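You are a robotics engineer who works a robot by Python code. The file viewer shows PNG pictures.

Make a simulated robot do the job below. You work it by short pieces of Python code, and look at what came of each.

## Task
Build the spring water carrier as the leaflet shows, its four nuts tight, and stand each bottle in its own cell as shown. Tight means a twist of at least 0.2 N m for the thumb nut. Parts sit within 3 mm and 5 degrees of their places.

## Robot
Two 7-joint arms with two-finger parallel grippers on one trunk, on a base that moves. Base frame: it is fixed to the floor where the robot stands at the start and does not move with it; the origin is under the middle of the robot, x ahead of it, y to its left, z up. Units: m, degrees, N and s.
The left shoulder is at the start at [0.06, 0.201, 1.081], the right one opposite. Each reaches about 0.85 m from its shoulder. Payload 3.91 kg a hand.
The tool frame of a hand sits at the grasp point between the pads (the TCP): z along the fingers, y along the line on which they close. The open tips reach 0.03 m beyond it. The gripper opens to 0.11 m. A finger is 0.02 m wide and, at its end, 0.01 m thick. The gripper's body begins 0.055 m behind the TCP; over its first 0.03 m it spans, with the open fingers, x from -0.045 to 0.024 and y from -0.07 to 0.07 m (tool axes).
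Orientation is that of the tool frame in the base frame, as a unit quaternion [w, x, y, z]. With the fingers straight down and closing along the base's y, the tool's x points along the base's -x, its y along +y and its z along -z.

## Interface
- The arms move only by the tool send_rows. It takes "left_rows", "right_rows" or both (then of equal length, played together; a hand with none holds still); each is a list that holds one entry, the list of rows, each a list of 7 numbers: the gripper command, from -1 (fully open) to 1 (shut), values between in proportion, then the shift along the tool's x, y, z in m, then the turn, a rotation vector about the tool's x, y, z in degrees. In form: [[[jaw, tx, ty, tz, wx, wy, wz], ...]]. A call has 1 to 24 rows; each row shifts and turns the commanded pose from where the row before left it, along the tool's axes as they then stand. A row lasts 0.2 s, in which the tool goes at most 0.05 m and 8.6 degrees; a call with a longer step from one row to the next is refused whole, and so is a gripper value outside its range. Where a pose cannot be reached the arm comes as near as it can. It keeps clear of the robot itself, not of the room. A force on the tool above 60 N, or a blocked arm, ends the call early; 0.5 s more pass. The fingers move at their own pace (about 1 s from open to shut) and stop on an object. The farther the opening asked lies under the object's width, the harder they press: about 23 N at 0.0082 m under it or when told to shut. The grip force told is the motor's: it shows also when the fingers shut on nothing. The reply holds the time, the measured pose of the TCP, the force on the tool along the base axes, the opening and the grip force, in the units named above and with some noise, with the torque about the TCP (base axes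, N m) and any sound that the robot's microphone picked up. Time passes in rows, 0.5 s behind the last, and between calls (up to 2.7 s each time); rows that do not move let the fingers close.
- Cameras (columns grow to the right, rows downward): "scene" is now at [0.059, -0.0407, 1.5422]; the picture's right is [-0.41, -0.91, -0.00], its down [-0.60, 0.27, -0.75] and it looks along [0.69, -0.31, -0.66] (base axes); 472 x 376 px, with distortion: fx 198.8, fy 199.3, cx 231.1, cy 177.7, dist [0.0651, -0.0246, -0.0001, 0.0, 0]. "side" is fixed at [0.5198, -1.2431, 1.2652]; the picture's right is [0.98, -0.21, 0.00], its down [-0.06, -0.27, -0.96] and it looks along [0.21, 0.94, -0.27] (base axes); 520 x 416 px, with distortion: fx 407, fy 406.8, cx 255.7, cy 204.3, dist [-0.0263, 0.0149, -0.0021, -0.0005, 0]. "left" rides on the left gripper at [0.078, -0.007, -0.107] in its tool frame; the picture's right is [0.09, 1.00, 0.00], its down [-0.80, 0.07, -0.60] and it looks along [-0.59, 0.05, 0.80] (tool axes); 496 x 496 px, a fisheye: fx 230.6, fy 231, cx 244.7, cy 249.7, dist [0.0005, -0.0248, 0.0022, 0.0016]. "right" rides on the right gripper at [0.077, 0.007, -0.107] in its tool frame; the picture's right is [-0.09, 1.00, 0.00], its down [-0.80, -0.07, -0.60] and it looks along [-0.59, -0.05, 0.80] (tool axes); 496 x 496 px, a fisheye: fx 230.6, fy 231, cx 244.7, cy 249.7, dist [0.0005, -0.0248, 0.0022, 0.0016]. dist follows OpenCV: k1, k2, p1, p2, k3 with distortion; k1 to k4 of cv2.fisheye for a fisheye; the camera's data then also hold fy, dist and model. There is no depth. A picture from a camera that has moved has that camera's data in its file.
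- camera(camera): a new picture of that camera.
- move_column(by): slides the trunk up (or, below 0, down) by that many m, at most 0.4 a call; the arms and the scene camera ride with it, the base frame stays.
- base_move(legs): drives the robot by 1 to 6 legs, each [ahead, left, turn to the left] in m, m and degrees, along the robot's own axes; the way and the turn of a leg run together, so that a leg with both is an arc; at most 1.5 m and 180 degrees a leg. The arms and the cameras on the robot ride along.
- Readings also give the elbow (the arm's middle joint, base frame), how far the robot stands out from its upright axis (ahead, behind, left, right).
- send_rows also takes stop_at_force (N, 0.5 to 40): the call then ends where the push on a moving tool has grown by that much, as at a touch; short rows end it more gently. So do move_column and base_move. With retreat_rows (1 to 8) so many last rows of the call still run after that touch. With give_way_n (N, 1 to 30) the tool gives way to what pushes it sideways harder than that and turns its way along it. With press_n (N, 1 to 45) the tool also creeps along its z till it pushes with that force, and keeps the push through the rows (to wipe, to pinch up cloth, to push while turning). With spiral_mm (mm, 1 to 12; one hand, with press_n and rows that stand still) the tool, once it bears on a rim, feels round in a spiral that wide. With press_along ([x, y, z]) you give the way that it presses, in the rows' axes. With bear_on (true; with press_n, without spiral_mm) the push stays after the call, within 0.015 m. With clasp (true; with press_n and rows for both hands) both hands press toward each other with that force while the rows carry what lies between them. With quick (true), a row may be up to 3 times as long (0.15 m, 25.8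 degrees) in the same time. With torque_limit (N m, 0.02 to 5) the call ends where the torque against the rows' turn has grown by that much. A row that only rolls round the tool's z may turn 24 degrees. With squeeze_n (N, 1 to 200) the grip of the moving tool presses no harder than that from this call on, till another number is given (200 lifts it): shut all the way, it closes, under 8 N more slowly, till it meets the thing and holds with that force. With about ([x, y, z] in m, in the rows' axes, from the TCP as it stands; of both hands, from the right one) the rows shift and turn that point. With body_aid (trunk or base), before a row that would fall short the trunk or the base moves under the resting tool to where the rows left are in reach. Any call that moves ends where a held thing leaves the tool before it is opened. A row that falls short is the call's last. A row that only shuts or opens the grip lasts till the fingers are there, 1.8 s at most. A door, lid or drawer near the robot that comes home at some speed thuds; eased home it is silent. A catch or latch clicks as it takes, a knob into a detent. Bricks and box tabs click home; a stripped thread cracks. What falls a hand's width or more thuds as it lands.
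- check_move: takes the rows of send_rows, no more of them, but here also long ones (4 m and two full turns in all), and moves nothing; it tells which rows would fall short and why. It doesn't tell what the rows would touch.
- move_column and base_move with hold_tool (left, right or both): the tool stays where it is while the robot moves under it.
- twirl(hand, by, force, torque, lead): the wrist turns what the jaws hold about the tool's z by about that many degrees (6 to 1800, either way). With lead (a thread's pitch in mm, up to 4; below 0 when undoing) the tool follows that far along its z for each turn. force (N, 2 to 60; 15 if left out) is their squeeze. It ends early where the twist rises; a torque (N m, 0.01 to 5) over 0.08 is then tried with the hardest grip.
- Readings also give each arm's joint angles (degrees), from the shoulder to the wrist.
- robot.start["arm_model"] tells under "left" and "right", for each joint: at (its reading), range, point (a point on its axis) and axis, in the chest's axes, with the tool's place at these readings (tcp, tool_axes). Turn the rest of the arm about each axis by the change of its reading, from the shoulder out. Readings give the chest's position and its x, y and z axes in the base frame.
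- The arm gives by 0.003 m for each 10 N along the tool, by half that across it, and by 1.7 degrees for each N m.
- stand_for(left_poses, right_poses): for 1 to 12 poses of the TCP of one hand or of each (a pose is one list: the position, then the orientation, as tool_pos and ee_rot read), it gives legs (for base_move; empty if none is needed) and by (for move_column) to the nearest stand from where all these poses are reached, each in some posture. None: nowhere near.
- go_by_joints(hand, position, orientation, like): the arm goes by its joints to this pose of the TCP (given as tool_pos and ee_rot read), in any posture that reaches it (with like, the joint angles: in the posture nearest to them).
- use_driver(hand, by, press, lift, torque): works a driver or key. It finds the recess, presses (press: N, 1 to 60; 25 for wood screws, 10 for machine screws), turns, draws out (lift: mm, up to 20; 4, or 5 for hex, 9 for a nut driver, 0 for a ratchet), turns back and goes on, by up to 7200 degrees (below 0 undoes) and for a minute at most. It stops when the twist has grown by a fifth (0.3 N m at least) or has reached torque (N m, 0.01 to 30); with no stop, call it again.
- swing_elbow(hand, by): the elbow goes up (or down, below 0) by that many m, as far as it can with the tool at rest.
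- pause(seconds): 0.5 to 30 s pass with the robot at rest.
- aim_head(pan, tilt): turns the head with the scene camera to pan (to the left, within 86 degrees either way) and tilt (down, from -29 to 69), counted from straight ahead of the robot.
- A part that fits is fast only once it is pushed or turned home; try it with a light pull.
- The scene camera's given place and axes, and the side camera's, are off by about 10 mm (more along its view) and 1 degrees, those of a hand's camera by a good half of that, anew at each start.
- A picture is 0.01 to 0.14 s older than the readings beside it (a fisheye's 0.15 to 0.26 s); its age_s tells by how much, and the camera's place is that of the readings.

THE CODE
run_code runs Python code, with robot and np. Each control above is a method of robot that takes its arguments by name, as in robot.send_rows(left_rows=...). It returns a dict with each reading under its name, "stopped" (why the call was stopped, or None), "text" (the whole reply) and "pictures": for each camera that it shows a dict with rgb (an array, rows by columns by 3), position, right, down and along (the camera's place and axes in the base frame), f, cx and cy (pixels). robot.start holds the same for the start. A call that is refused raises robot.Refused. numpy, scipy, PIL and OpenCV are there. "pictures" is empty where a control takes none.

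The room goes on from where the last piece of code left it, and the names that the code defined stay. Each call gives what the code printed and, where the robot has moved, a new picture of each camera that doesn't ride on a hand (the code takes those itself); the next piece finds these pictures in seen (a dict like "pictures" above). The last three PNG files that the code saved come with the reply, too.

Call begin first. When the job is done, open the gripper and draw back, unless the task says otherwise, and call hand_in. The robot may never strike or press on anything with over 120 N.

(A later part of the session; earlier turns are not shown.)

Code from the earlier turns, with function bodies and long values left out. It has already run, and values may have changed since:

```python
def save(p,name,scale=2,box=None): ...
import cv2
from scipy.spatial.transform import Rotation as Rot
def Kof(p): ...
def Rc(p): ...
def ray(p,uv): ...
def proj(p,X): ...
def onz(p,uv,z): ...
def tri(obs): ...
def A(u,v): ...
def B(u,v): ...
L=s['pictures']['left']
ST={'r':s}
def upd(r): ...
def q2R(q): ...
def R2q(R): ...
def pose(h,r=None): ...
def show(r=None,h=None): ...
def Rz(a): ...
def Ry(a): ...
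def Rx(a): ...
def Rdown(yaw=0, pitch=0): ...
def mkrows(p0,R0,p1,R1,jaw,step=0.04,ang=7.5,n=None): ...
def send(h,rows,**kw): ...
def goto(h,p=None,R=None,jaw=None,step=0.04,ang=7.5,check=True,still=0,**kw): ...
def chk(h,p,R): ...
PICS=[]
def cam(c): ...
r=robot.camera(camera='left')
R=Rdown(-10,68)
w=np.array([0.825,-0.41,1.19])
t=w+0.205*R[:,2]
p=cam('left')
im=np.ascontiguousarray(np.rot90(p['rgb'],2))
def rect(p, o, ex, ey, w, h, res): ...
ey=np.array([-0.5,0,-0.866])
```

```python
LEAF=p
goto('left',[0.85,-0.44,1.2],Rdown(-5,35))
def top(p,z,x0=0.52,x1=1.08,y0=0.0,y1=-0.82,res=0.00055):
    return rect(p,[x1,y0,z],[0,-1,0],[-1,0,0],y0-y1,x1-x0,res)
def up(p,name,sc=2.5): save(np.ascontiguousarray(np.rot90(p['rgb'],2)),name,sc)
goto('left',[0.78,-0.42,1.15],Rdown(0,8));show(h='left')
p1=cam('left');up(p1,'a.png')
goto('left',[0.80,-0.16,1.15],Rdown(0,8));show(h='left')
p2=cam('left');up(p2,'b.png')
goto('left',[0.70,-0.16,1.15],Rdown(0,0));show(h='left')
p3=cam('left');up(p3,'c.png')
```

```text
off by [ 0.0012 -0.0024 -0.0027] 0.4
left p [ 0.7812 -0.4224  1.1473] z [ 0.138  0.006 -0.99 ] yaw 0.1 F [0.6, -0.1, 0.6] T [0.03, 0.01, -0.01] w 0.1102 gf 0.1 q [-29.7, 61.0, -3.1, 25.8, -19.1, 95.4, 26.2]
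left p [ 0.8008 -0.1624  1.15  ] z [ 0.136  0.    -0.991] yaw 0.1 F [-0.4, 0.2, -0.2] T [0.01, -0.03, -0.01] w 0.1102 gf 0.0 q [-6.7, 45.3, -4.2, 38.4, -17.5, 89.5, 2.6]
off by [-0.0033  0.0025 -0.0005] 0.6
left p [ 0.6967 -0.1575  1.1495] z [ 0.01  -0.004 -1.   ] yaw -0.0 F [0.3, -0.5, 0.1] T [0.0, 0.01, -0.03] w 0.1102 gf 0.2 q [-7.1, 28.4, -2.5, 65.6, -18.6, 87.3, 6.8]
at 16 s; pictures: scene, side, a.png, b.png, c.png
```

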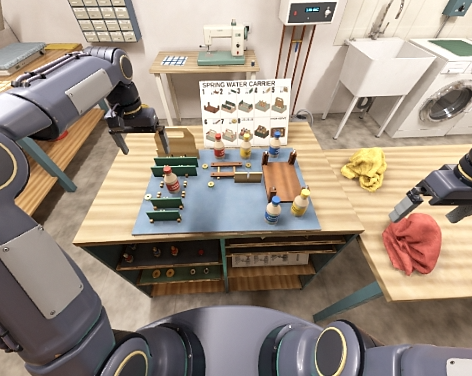

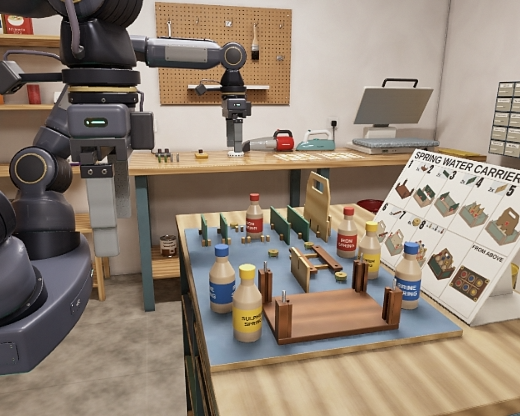

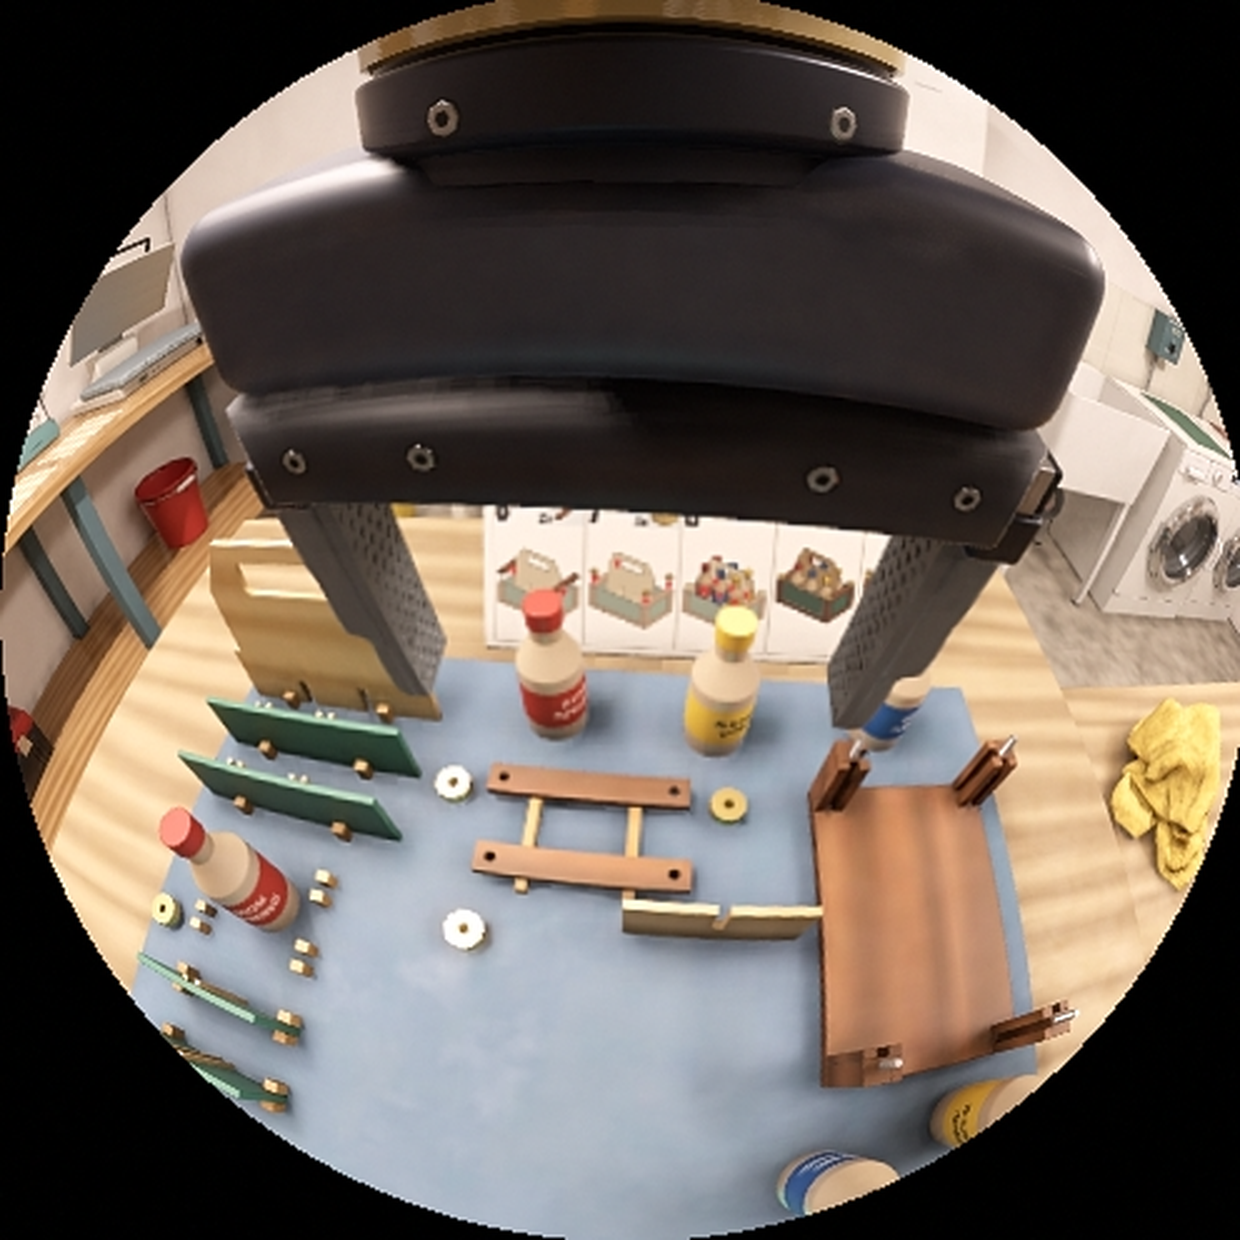

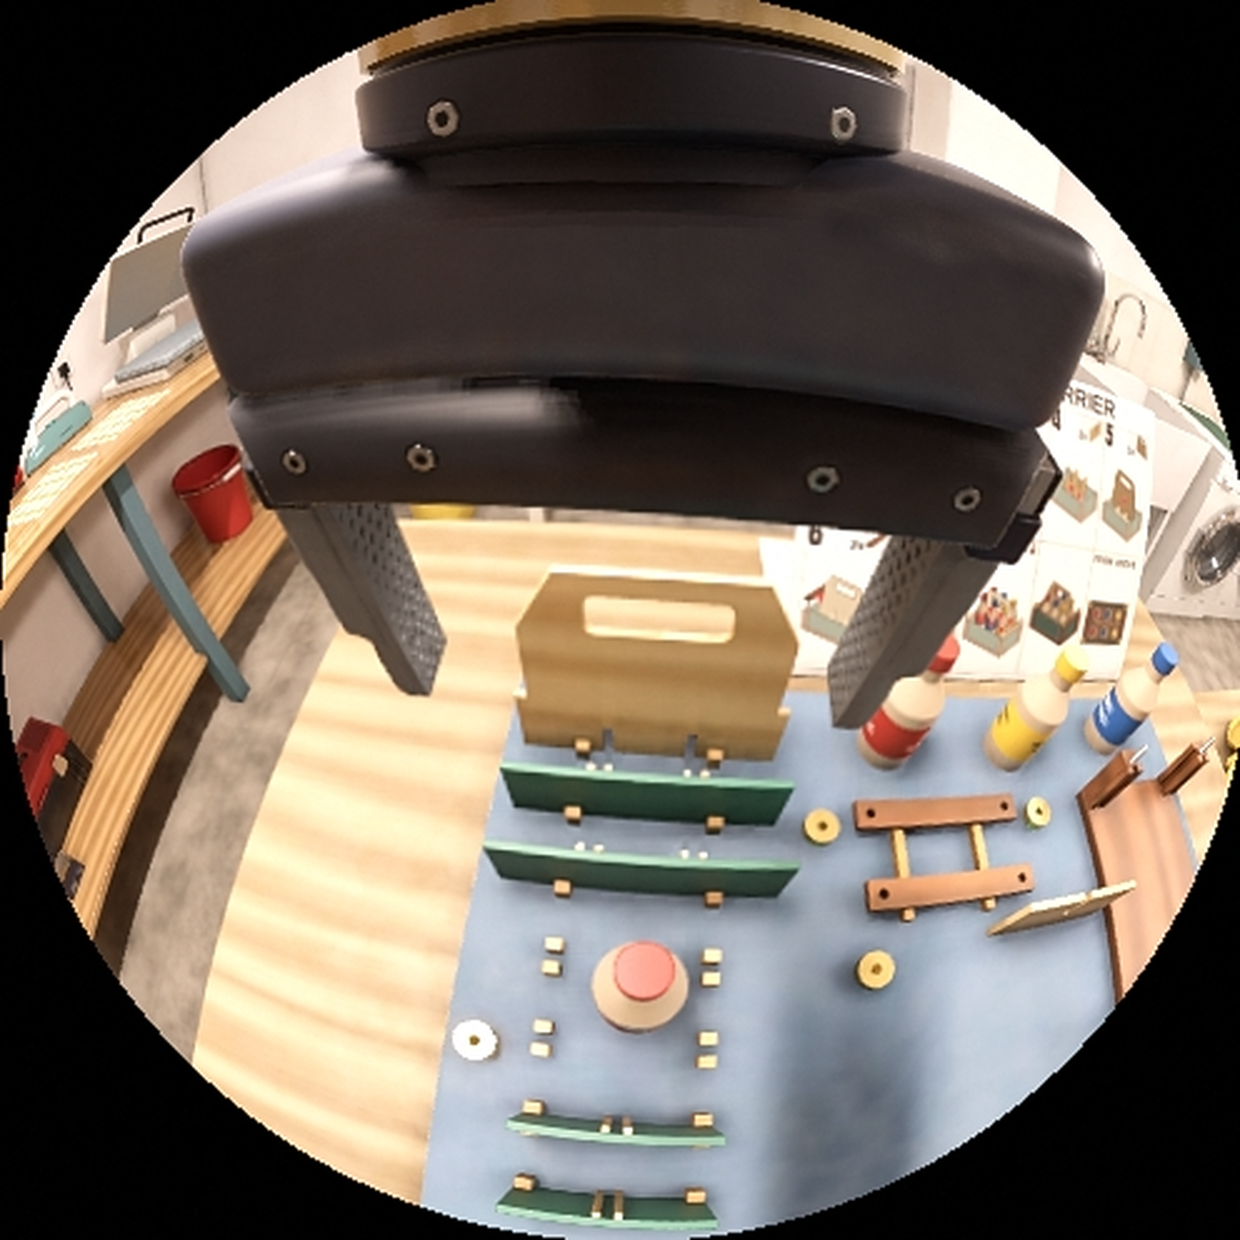

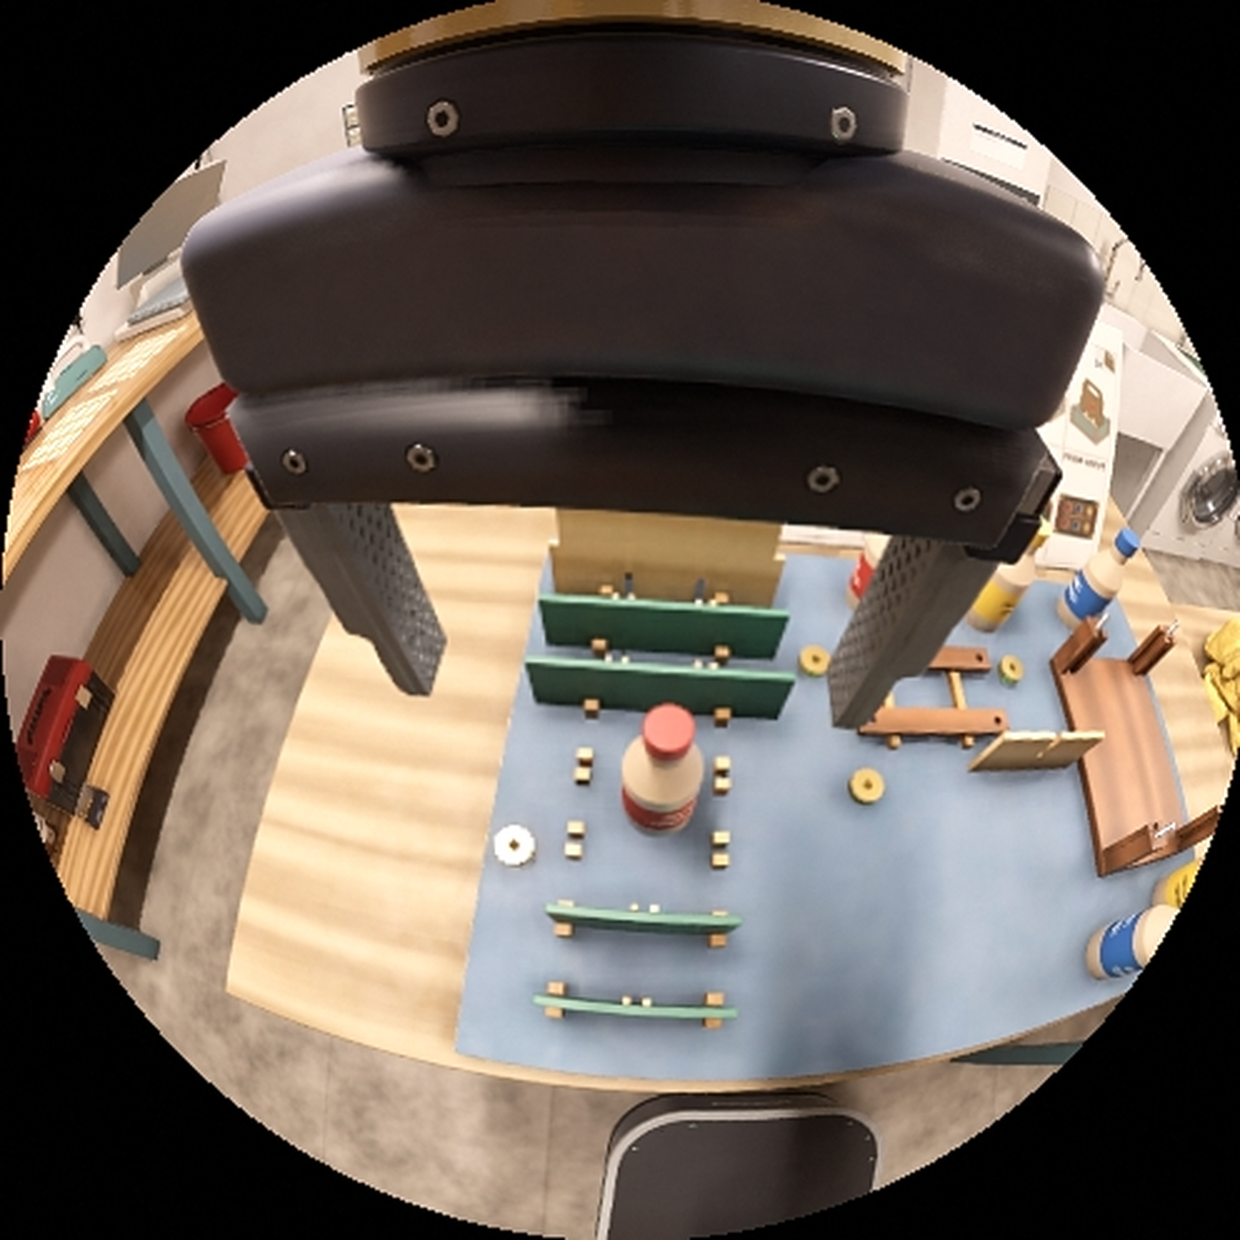

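```python
save(seen['scene'],'a.png',5,(70,70,380,310))
save(seen['side'],'b.png',8,(270,160,430,310))
im=np.ascontiguousarray(np.rot90(p1['rgb'],2));save(im,'c.png',8,(170,280,350,400))
```

```text
at 16 s; pictures: a.png, b.png, c.png
```

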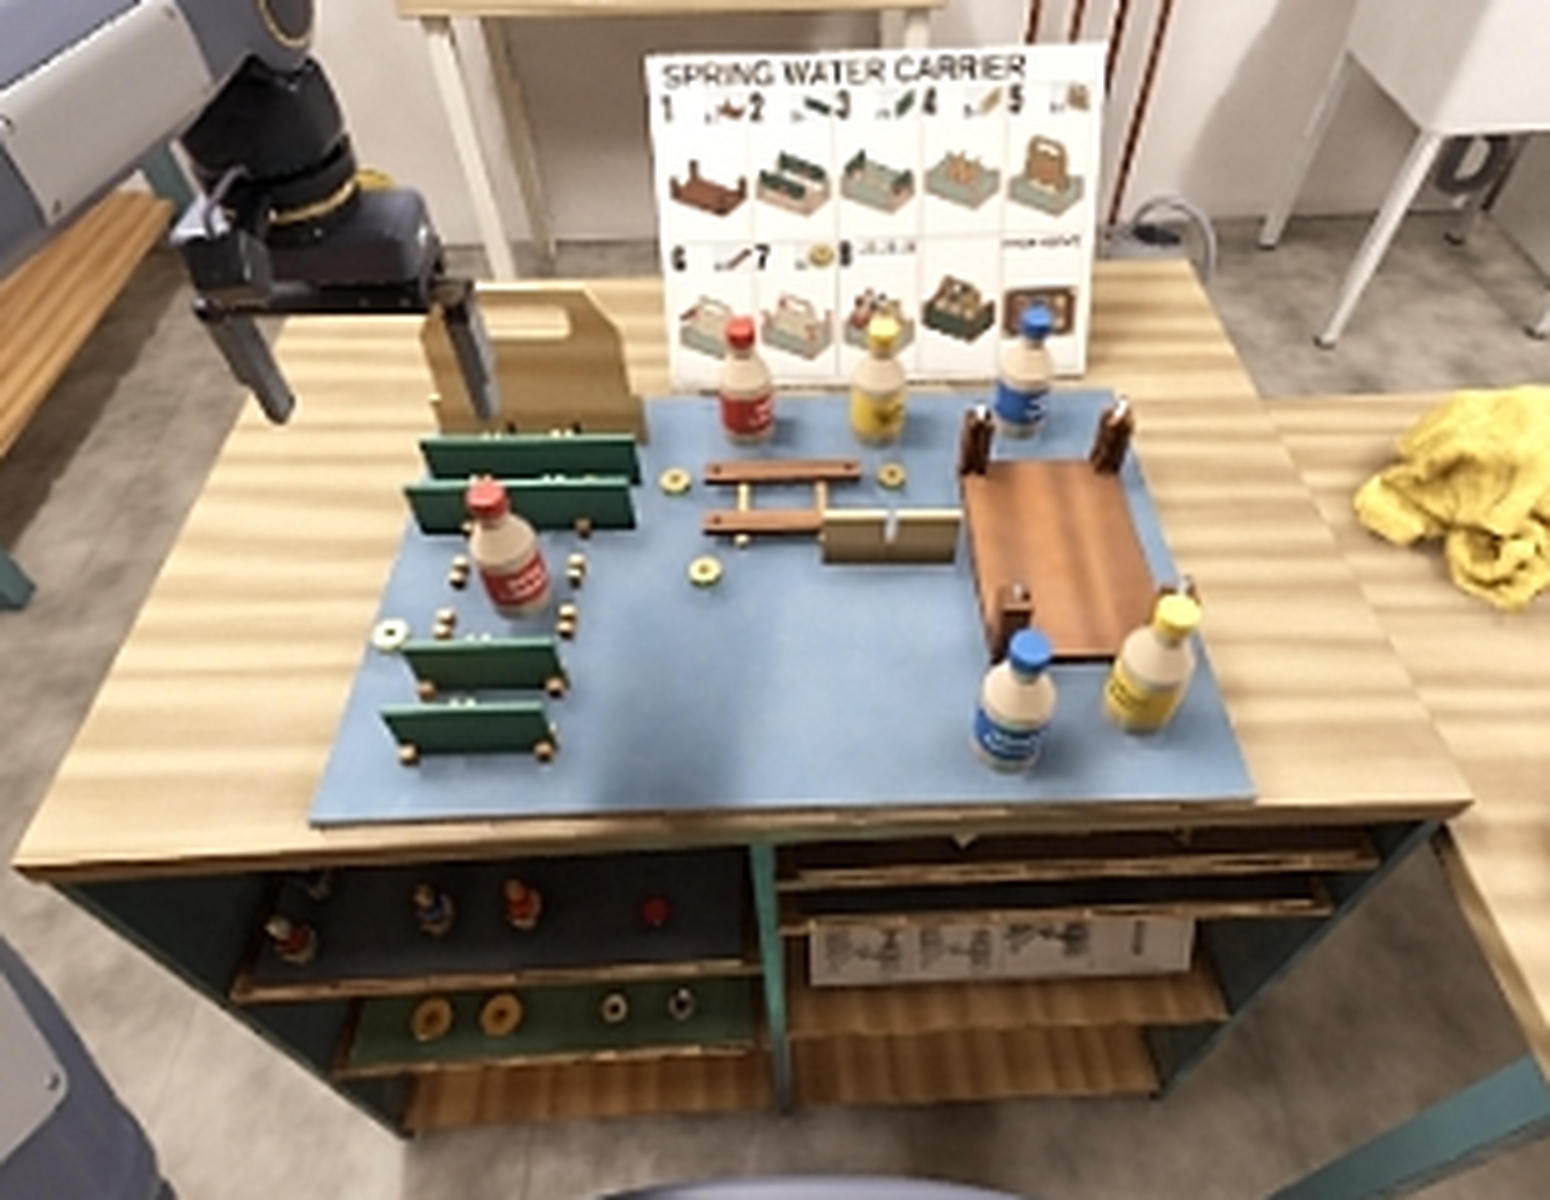

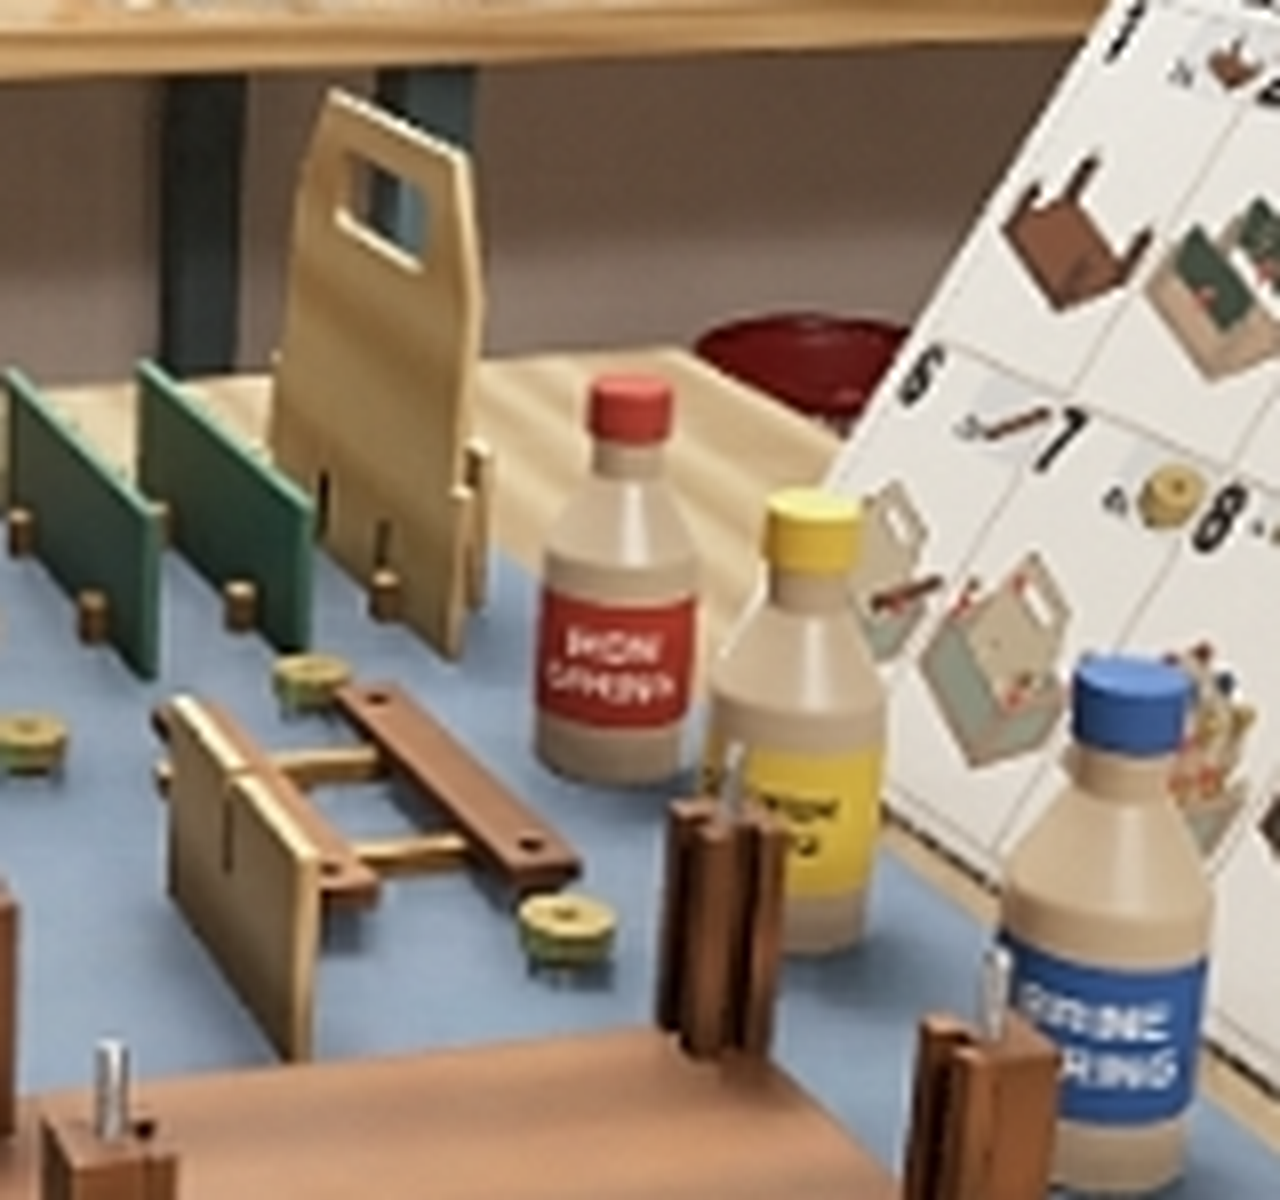

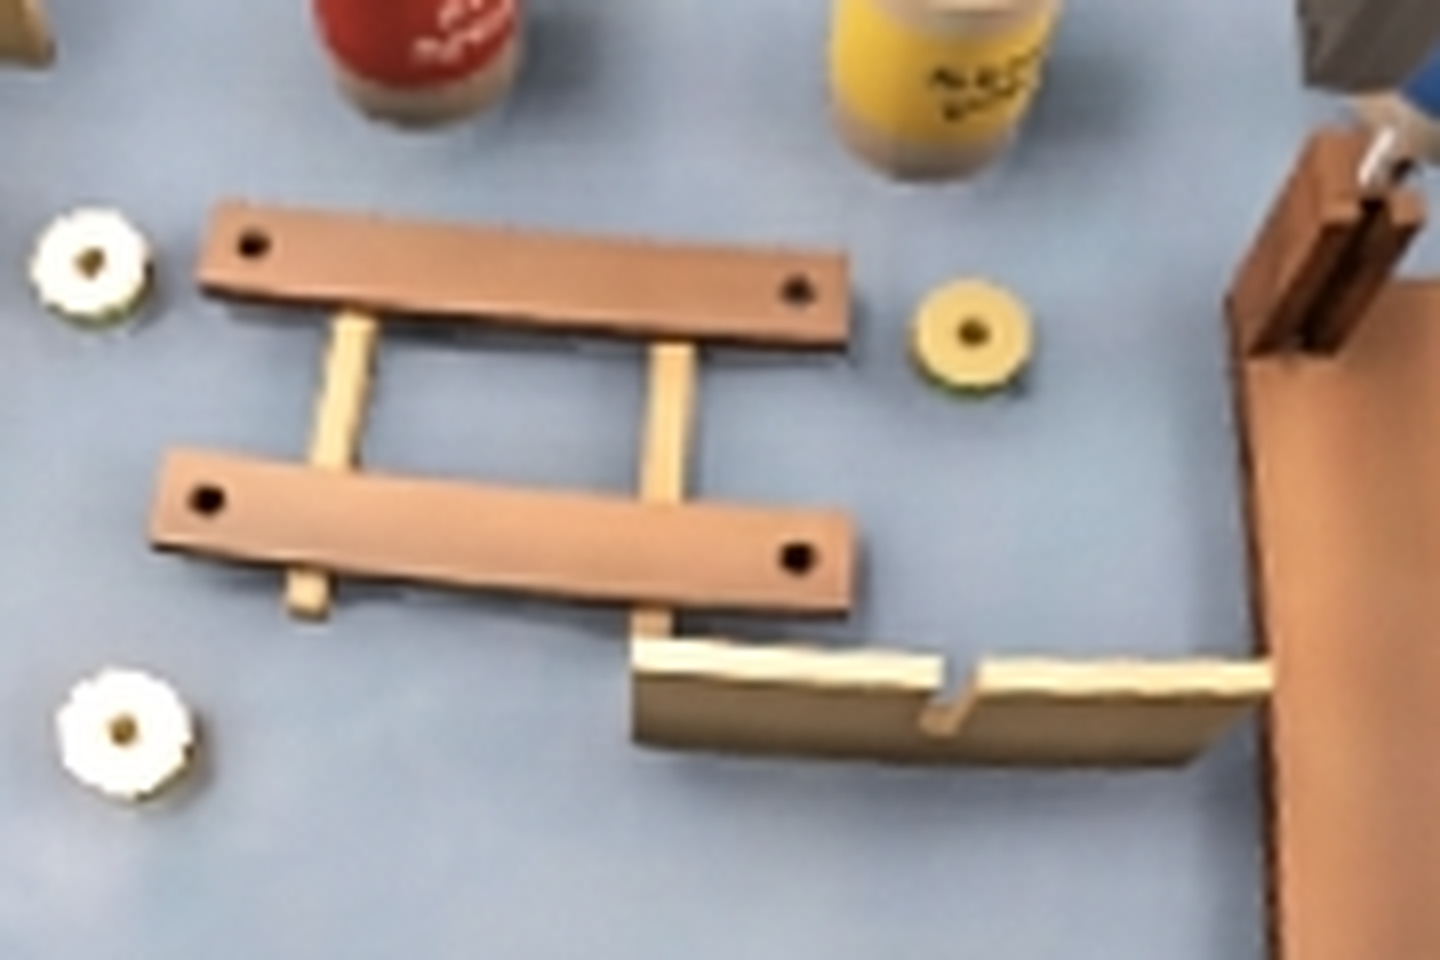

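```python
upd(robot.aim_head(pan=-86,tilt=30)); h1=cam('scene'); save(h1,'a.png',2)
upd(robot.aim_head(pan=86,tilt=30)); h2=cam('scene'); save(h2,'b.png',2)
upd(robot.aim_head(pan=0,tilt=48))
def U(u,v,sc=2.5): return (495-((u+.5)/sc-.5),495-((v+.5)/sc-.5))
for z in (0.15,0.2,0.25,0.3):
    print(z,onz(p3,U(740,1098),z),onz(p3,U(600,1200),z),onz(p3,U(878,1160),z))
pr=cam('right');up(pr,'c.png',2)
```

```text
0.15 [ 0.3956 -0.3932  0.15  ] [ 0.1528 -0.1656  0.15  ] [ 0.215  -0.6818  0.15  ]
0.2 [ 0.4056 -0.3828  0.2   ] [ 0.1738 -0.1655  0.2   ] [ 0.2332 -0.6584  0.2   ]
0.25 [ 0.4157 -0.3724  0.25  ] [ 0.1949 -0.1654  0.25  ] [ 0.2514 -0.635   0.25  ]
0.3 [ 0.4257 -0.362   0.3   ] [ 0.2159 -0.1653  0.3   ] [ 0.2696 -0.6116  0.3   ]
at 23 s; pictures: scene, side, a.png, b.png, c.png
```

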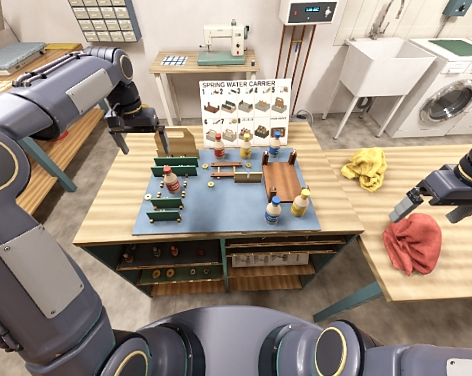

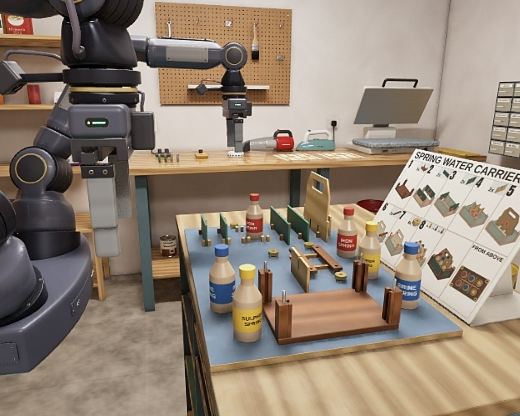

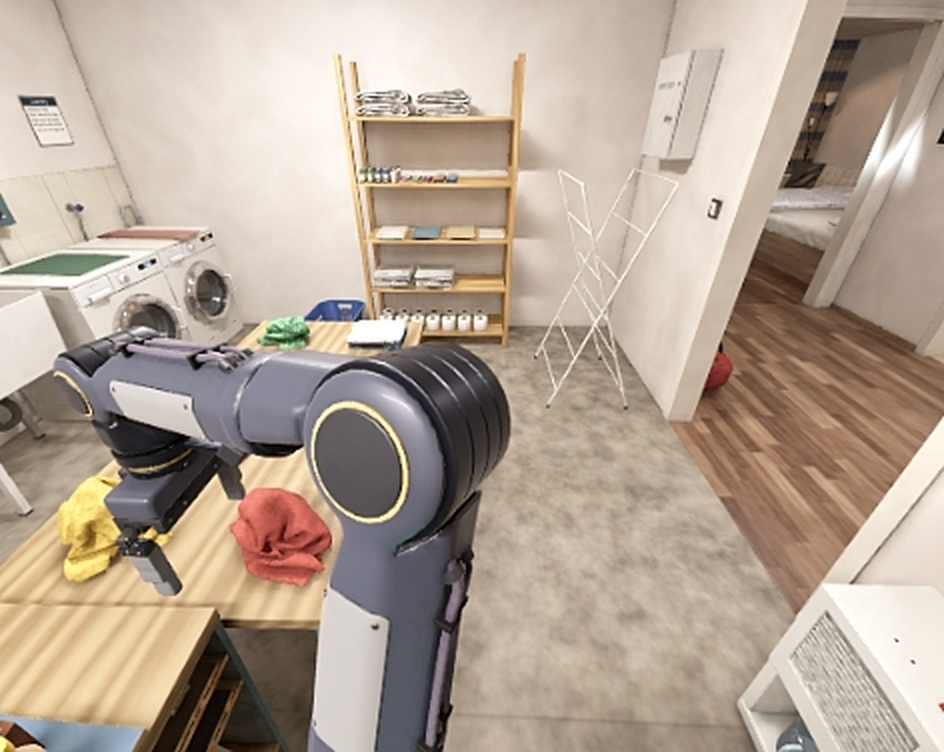

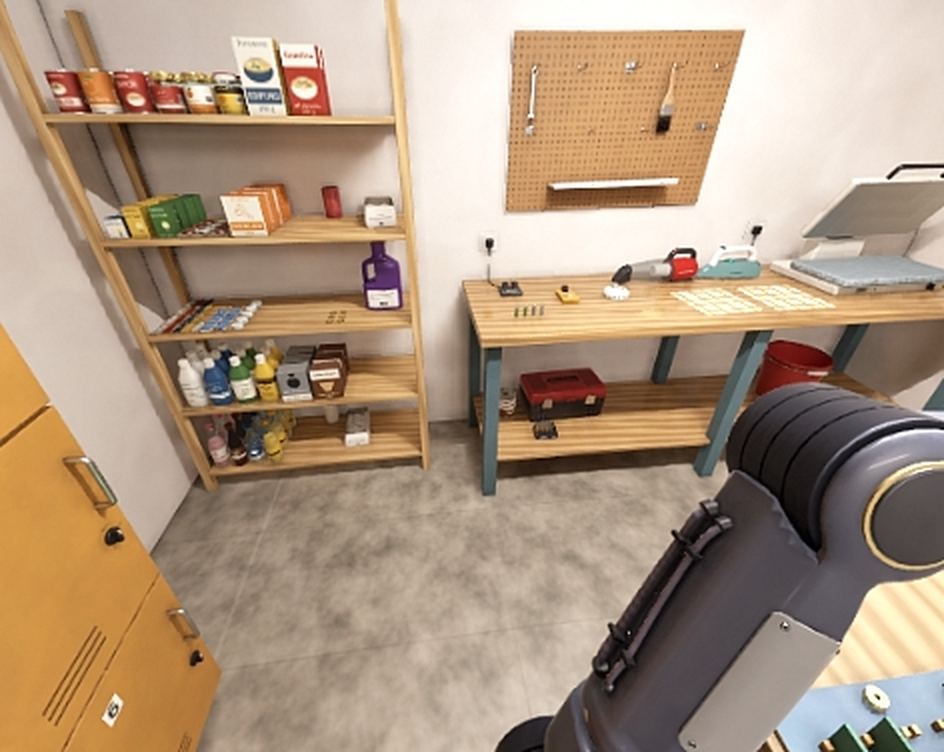

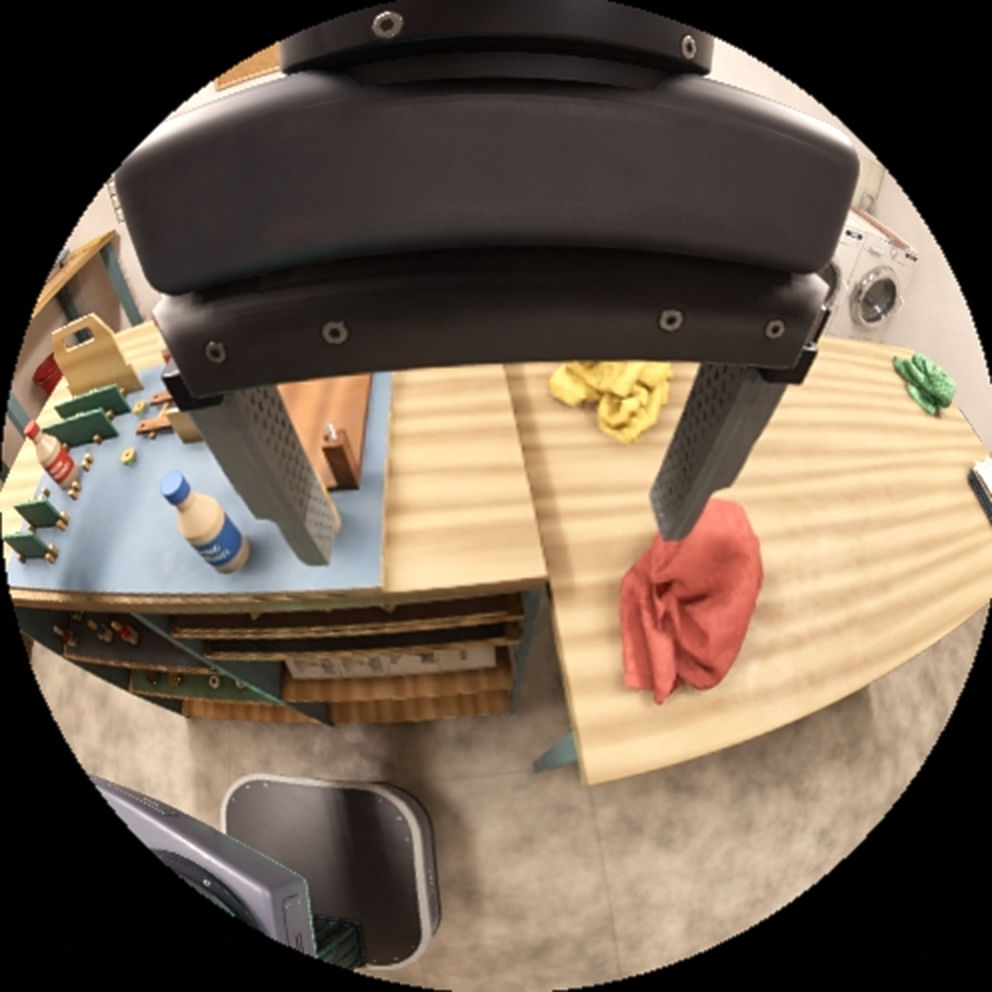

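```python
print('locker',onz(h2,(111,335),0),onz(h2,(95,375),0),'wall',onz(h2,(76,276),0))
print('cab',onz(h1,(368,351),0),'wall',onz(h1,(335,209),0),onz(h1,(399,304),0))
print('table corner',onz(pr,U(586,783,2),0.8),onz(pr,U(586,783,2),0.75),'bench corner',onz(pr,U(547,578,2),0.86))
print('bench edge',tri([(p3,U(228,991)),(L,(630/2,461/2))]))
print(tri([(p2,U(473,1040)),(p3,U(514,845)),(p1,U(163,908))]))
print(tri([(p2,U(876,969)),(p3,U(867,785)),(p1,U(464,928))]))
print(tri([(p2,U(822,825)),(p3,U(815,659)),(p1,U(453,781))]))
print(tri([(p2,U(1037,810)),(p3,U(1011,667)),(p1,U(729,804))]))
```

```text
locker [-0.5873  0.4281  0.    ] [-0.5951  0.2343  0.    ] wall [-1.0557  0.8916  0.    ]
cab [-0.6771 -1.1258  0.    ] wall [-1.025  -2.5223  0.    ] [-1.0515 -1.4285  0.    ]
table corner [ 0.3718 -0.888   0.8   ] [ 0.3705 -0.8966  0.75  ] bench corner [ 0.5678 -0.8722  0.86  ]
bench edge (array([0.5354, 0.1255, 0.861 ]), [array([-0.1, -0.1]), array([0.1, 0.1])])
(array([ 0.7013, -0.0849,  0.8879]), [array([ 0.7, -2.6]), array([-0. ,  0.3]), array([-0.8,  1.6])])
(array([ 0.7605, -0.3251,  0.8863]), [array([ 0.3, -2.3]), array([-0.1,  0.2]), array([-0.5,  2.1])])
(array([ 0.8649, -0.2931,  0.8866]), [array([ 0.4, -2.4]), array([-0.2, -0. ]), array([-0.4,  2.3])])
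(array([ 0.869 , -0.4869,  0.8853]), [array([-0.1, -2.2]), array([ 0.2, -0.3]), array([-0.2,  2.9])])
at 23 s; pictures: none, as the robot has not moved
```

```python
r=upd(robot.base_move(legs=[[-0.05,0.12,0],[0,0,-89.2]]));print(r['robot x, y, heading'],r['stopped'])
r=upd(robot.base_move(legs=[[0,0.105,0]]));print(r['robot x, y, heading'],r['stopped'],r['stands out'])
r=upd(robot.move_column(by=0.05))
upd(robot.aim_head(pan=80,tilt=50));show()
print(ST['r']['chest position'])
```

```text
[0.1104, -0.2818, -87.1] None
[0.2135, -0.2778, -87.0] None [0.579, 0.287, 0.349, 0.482]
left p [ 0.4936 -0.7985  1.1997] z [-0.005 -0.006 -1.   ] yaw -86.2 F [0.5, 0.1, -0.5] T [0.03, 0.0, 0.0] w 0.1102 gf 0.0 q [-7.0, 28.6, -2.4, 65.3, -18.6, 87.5, 6.8]
right p [-0.1813 -0.6041  1.2015] z [-0.     0.003 -1.   ] yaw -87.2 F [0.4, -0.2, 0.5] T [-0.01, 0.0, 0.0] w 0.1099 gf 0.0 q [27.3, -7.7, 3.9, 98.2, -18.0, 81.7, -22.0]
[0.2155, -0.2779, 1.1301]
at 33 s; pictures: scene, side
```

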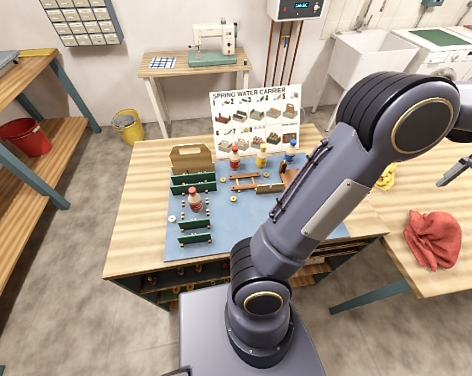

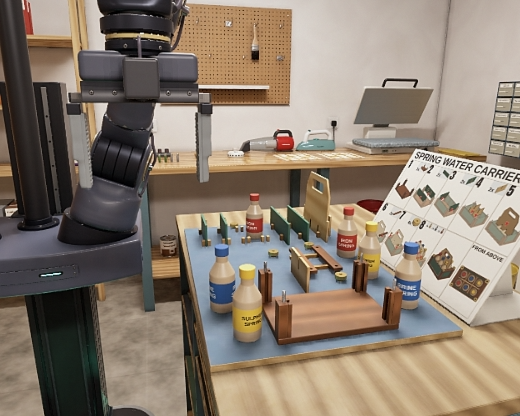

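```python
goto('left',[0.75,-0.62,1.19],Rdown(-45));show(h='left')
CAL=[]
def look(pos,yaw,pitch=0,roll=0,h='left'):
    R=Rz(yaw)@Rx(roll)@Rdown(0,pitch)
    goto(h,pos,R,check=False); r=upd(robot.pause(seconds=0.6)); p=cam(h); 
    p1,R1=pose(h); print(p['id'],p1,round(np.degrees(Rot.from_matrix(R1.T@R).magnitude()),1),r[h+'_joint angles'])
    return p
CAL.append(look([0.82,-0.42,1.10],0))
CAL.append(look([0.80,-0.44,1.08],-45))
CAL.append(look([0.80,-0.46,1.08],-90))
up(CAL[0],'a.png');up(CAL[2],'b.png')
```

```text
off by [-0.0031 -0.001   0.0011] 0.2
left p [ 0.7469 -0.621   1.1911] z [-0.004  0.002 -1.   ] yaw -45.0 F [0.3, -0.2, 0.5] T [0.0, -0.01, -0.01] w 0.1102 gf 0.1 q [17.3, 10.5, -19.5, 75.5, -12.6, 82.8, 6.2]
8 [ 0.8219 -0.4175  1.0976] 0.2 [36.5, 4.6, -36.8, 93.6, -3.3, 63.4, 15.2]
9 [ 0.8007 -0.4388  1.0819] 0.5 [35.7, 4.0, -32.5, 98.0, -6.1, 60.1, -23.0]
10 [ 0.8008 -0.4632  1.0786] 0.5 [36.5, 5.6, -28.6, 97.0, -6.7, 59.9, -65.3]
at 43 s; pictures: scene, side, a.png, b.png
```

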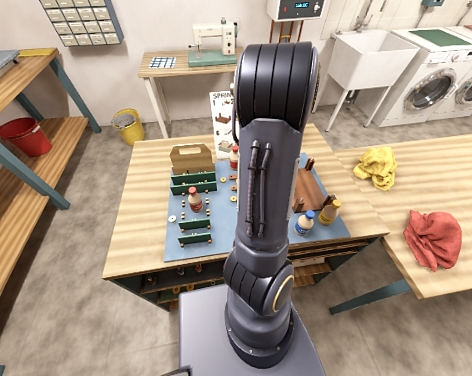

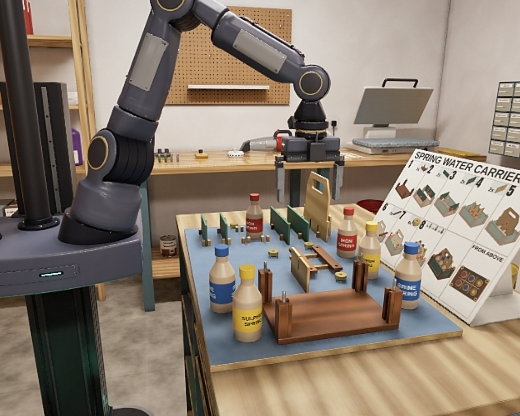

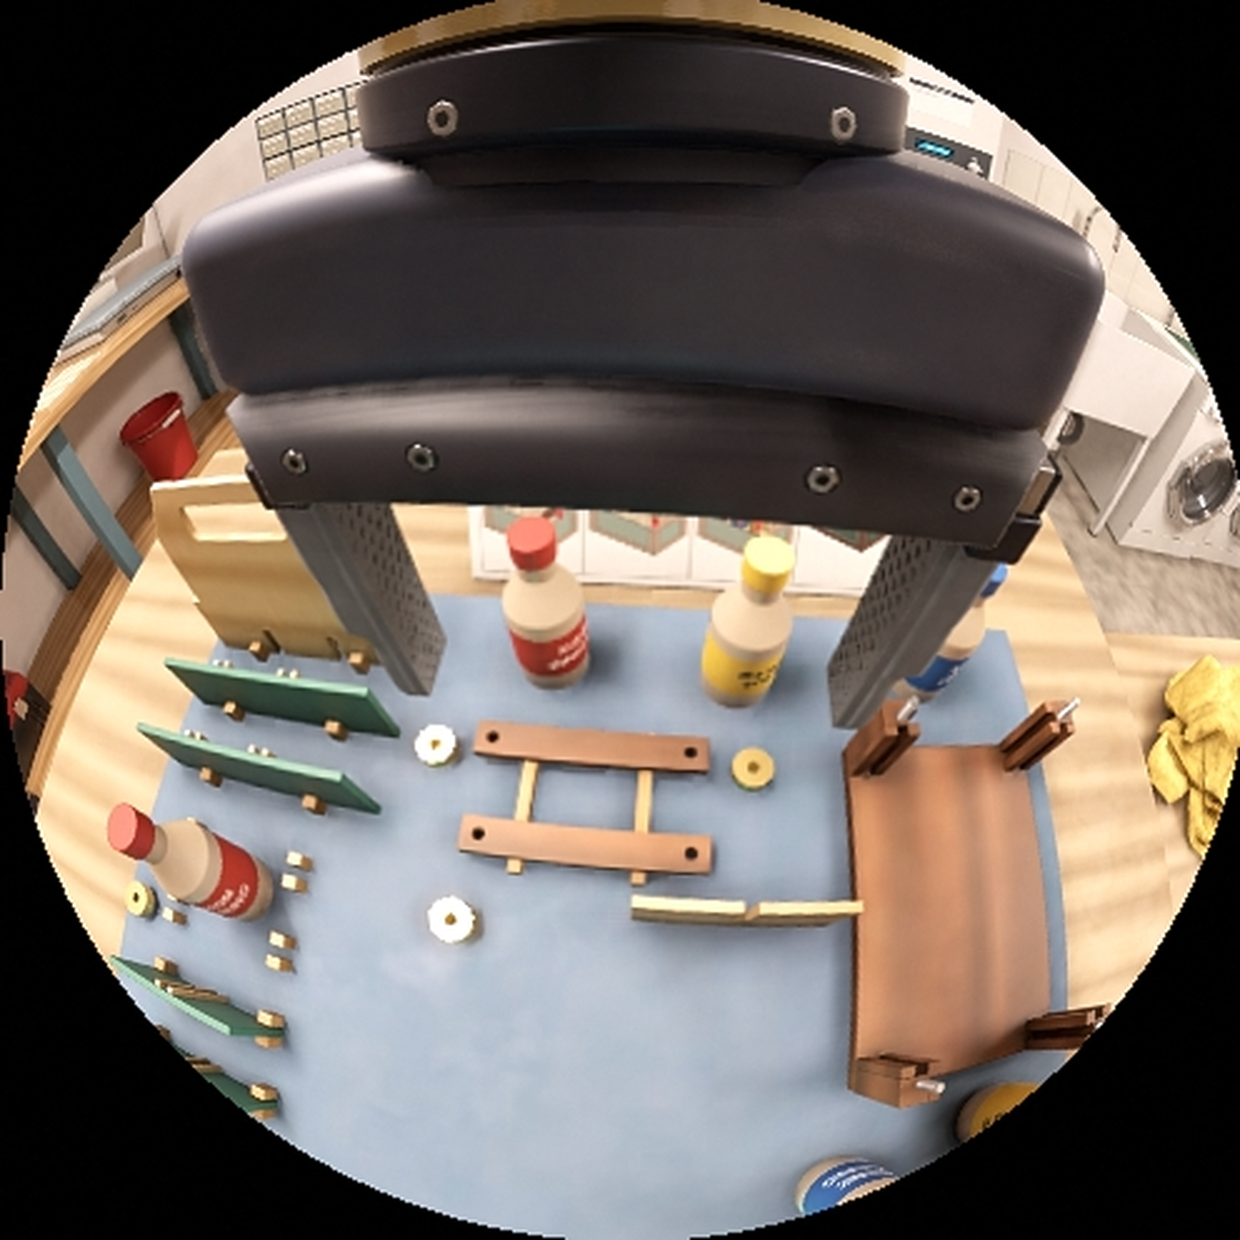

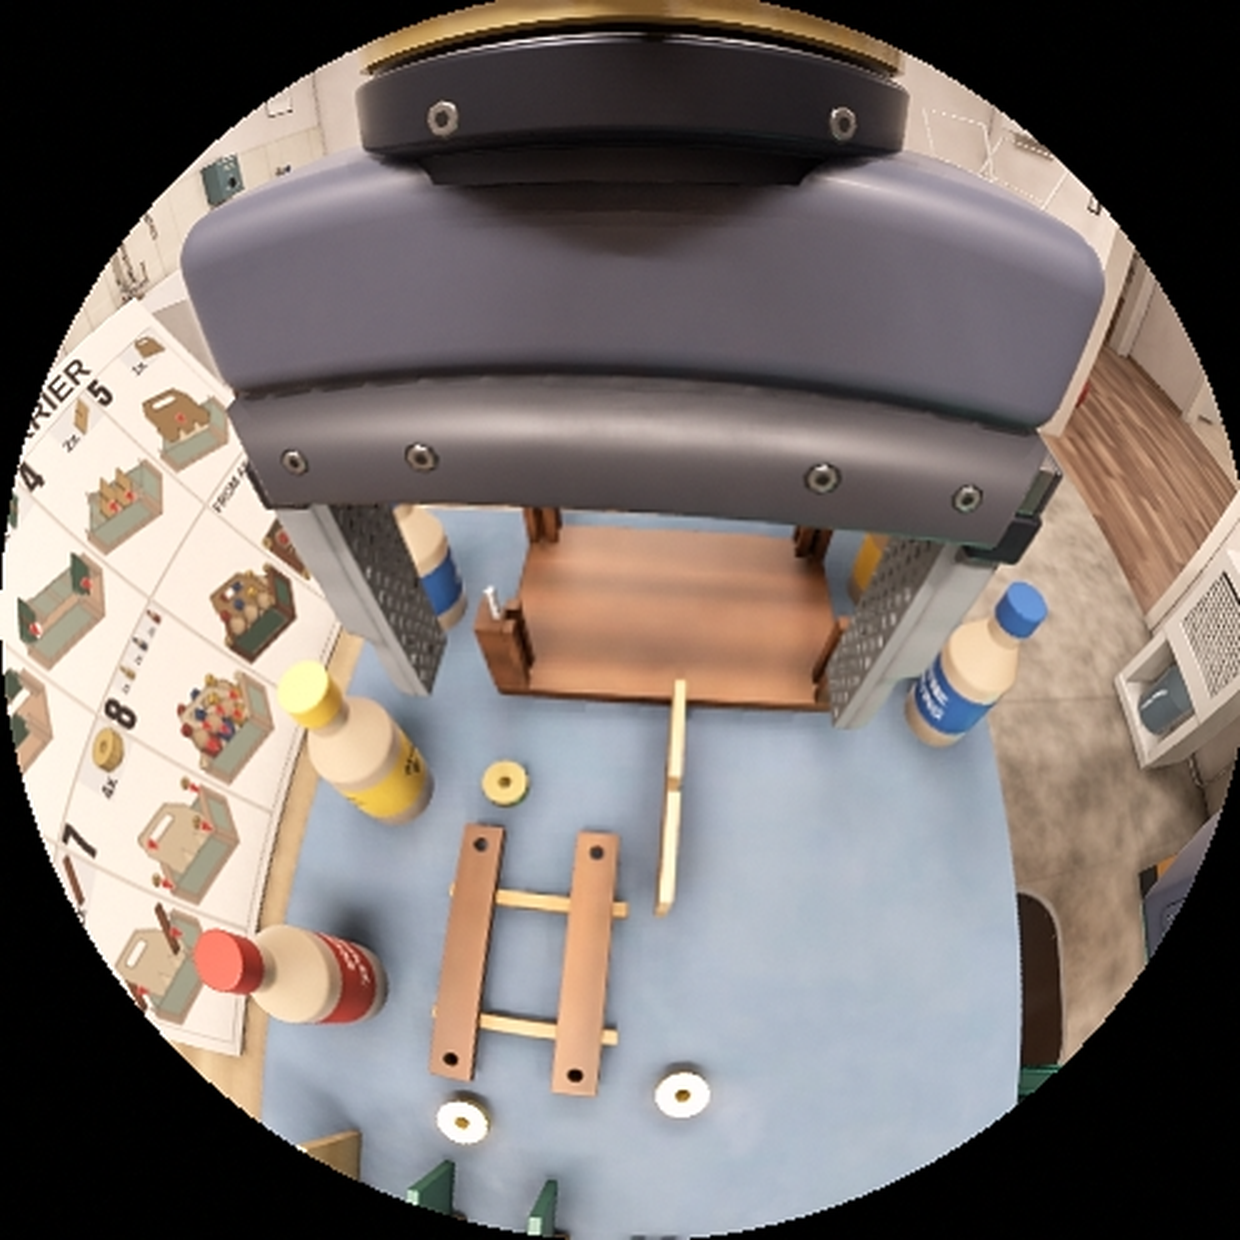

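```python
P=[];Q=[];C=[];CA=[]
for i in range(10):
    r=upd(robot.pause(seconds=0.5)); P.append(r['left_tool_pos']);Q.append(r['left_ee_rot'])
    pp=robot.camera(camera='left')['pictures']['left']; C.append(pp['position']);CA.append(np.r_[pp['along'],pp['right']])
print(np.array(P),np.std(P,0));print(np.array(Q));print(np.array(C),np.std(C,0));print(np.array(CA))
print(r['text'])
```

```text
[[ 0.8008 -0.4632  1.0786]
 [ 0.8008 -0.4632  1.0786]
 [ 0.8008 -0.4632  1.0786]
 [ 0.8008 -0.4632  1.0786]
 [ 0.8008 -0.4632  1.0786]
 [ 0.8008 -0.4632  1.0786]
 [ 0.8008 -0.4632  1.0786]
 [ 0.8008 -0.4632  1.0786]
 [ 0.8008 -0.4632  1.0786]
 [ 0.8008 -0.4632  1.0786]] [0. 0. 0.]
[[0.001 0.71  0.704 0.001]
 [0.001 0.71  0.704 0.001]
 [0.001 0.71  0.704 0.001]
 [0.001 0.71  0.704 0.001]
 [0.001 0.71  0.704 0.001]
 [0.001 0.71  0.704 0.001]
 [0.001 0.71  0.704 0.001]
 [0.001 0.71  0.704 0.001]
 [0.001 0.71  0.704 0.001]
 [0.001 0.71  0.704 0.001]]
[[ 0.7941 -0.3847  1.186 ]
 [ 0.7941 -0.3847  1.186 ]
 [ 0.7941 -0.3847  1.186 ]
 [ 0.7941 -0.3847  1.186 ]
 [ 0.7941 -0.3847  1.186 ]
 [ 0.7941 -0.3847  1.186 ]
 [ 0.7941 -0.3847  1.186 ]
 [ 0.7941 -0.3847  1.186 ]
 [ 0.7941 -0.3847  1.186 ]
 [ 0.7941 -0.3847  1.186 ]] [0. 0. 0.]
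[[ 0.0518 -0.5926 -0.8038  0.9966  0.0822  0.0036]
 [ 0.0518 -0.5925 -0.8038  0.9966  0.0823  0.0036]
 [ 0.0518 -0.5925 -0.8038  0.9966  0.0822  0.0035]
 [ 0.0518 -0.5925 -0.8038  0.9966  0.0823  0.0035]
 [ 0.0518 -0.5925 -0.8038  0.9966  0.0823  0.0036]
 [ 0.0518 -0.5925 -0.8038  0.9966  0.0823  0.0036]
 [ 0.0518 -0.5925 -0.8038  0.9966  0.0823  0.0036]
 [ 0.0518 -0.5925 -0.8038  0.9966  0.0822  0.0036]
 [ 0.0518 -0.5925 -0.8038  0.9966  0.0823  0.0036]
 [ 0.0518 -0.5925 -0.8038  0.9966  0.0823  0.0036]]
time: 48.3
left_tool_pos: [0.8008, -0.4632, 1.0786]
left_ee_rot: [0.001, 0.71, 0.704, 0.001]
left_ft_force: [0.1, -0.1, -0.9]
left_mean force: [-0.25, 0.22, 0.13]
left_ft_torque: [0.0, -0.02, -0.01]
left_gripper_width: 0.1102
left_finger_force: 0.0
left_joint angles: [36.5, 5.6, -28.6, 97.0, -6.7, 59.9, -65.3]
left_elbow: [0.555, -0.3472, 1.4398]
right_tool_pos: [-0.1805, -0.603, 1.2016]
right_ee_rot: [-0.001, 0.69, 0.724, 0.0]
right_ft_force: [0.4, -0.2, 0.3]
right_mean force: [-0.16, 0.19, 0.03]
right_ft_torque: [0.0, 0.01, -0.01]
right_gripper_width: 0.1099
right_finger_force: 0.1
right_joint angles: [27.3, -7.6, 3.9, 98.2, -18.0, 81.7, -21.9]
right_elbow: [-0.081, -0.3126, 1.4516]
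trunk travel left (down, up): [-0.575, 0.015]
robot x, y, heading: [0.2134, -0.2778, -87.0]
stands out: [0.356, 0.287, 0.646, 0.482]
chest position: [0.2174, -0.2767, 1.1312]
chest axes: [[0.0486, -0.9988, -0.0007], [0.9988, 0.0486, -0.0004], [0.0004, -0.0007, 1.0]]
head pan, tilt: [80.1, 49.9]
at 48 s; pictures: scene, side
```

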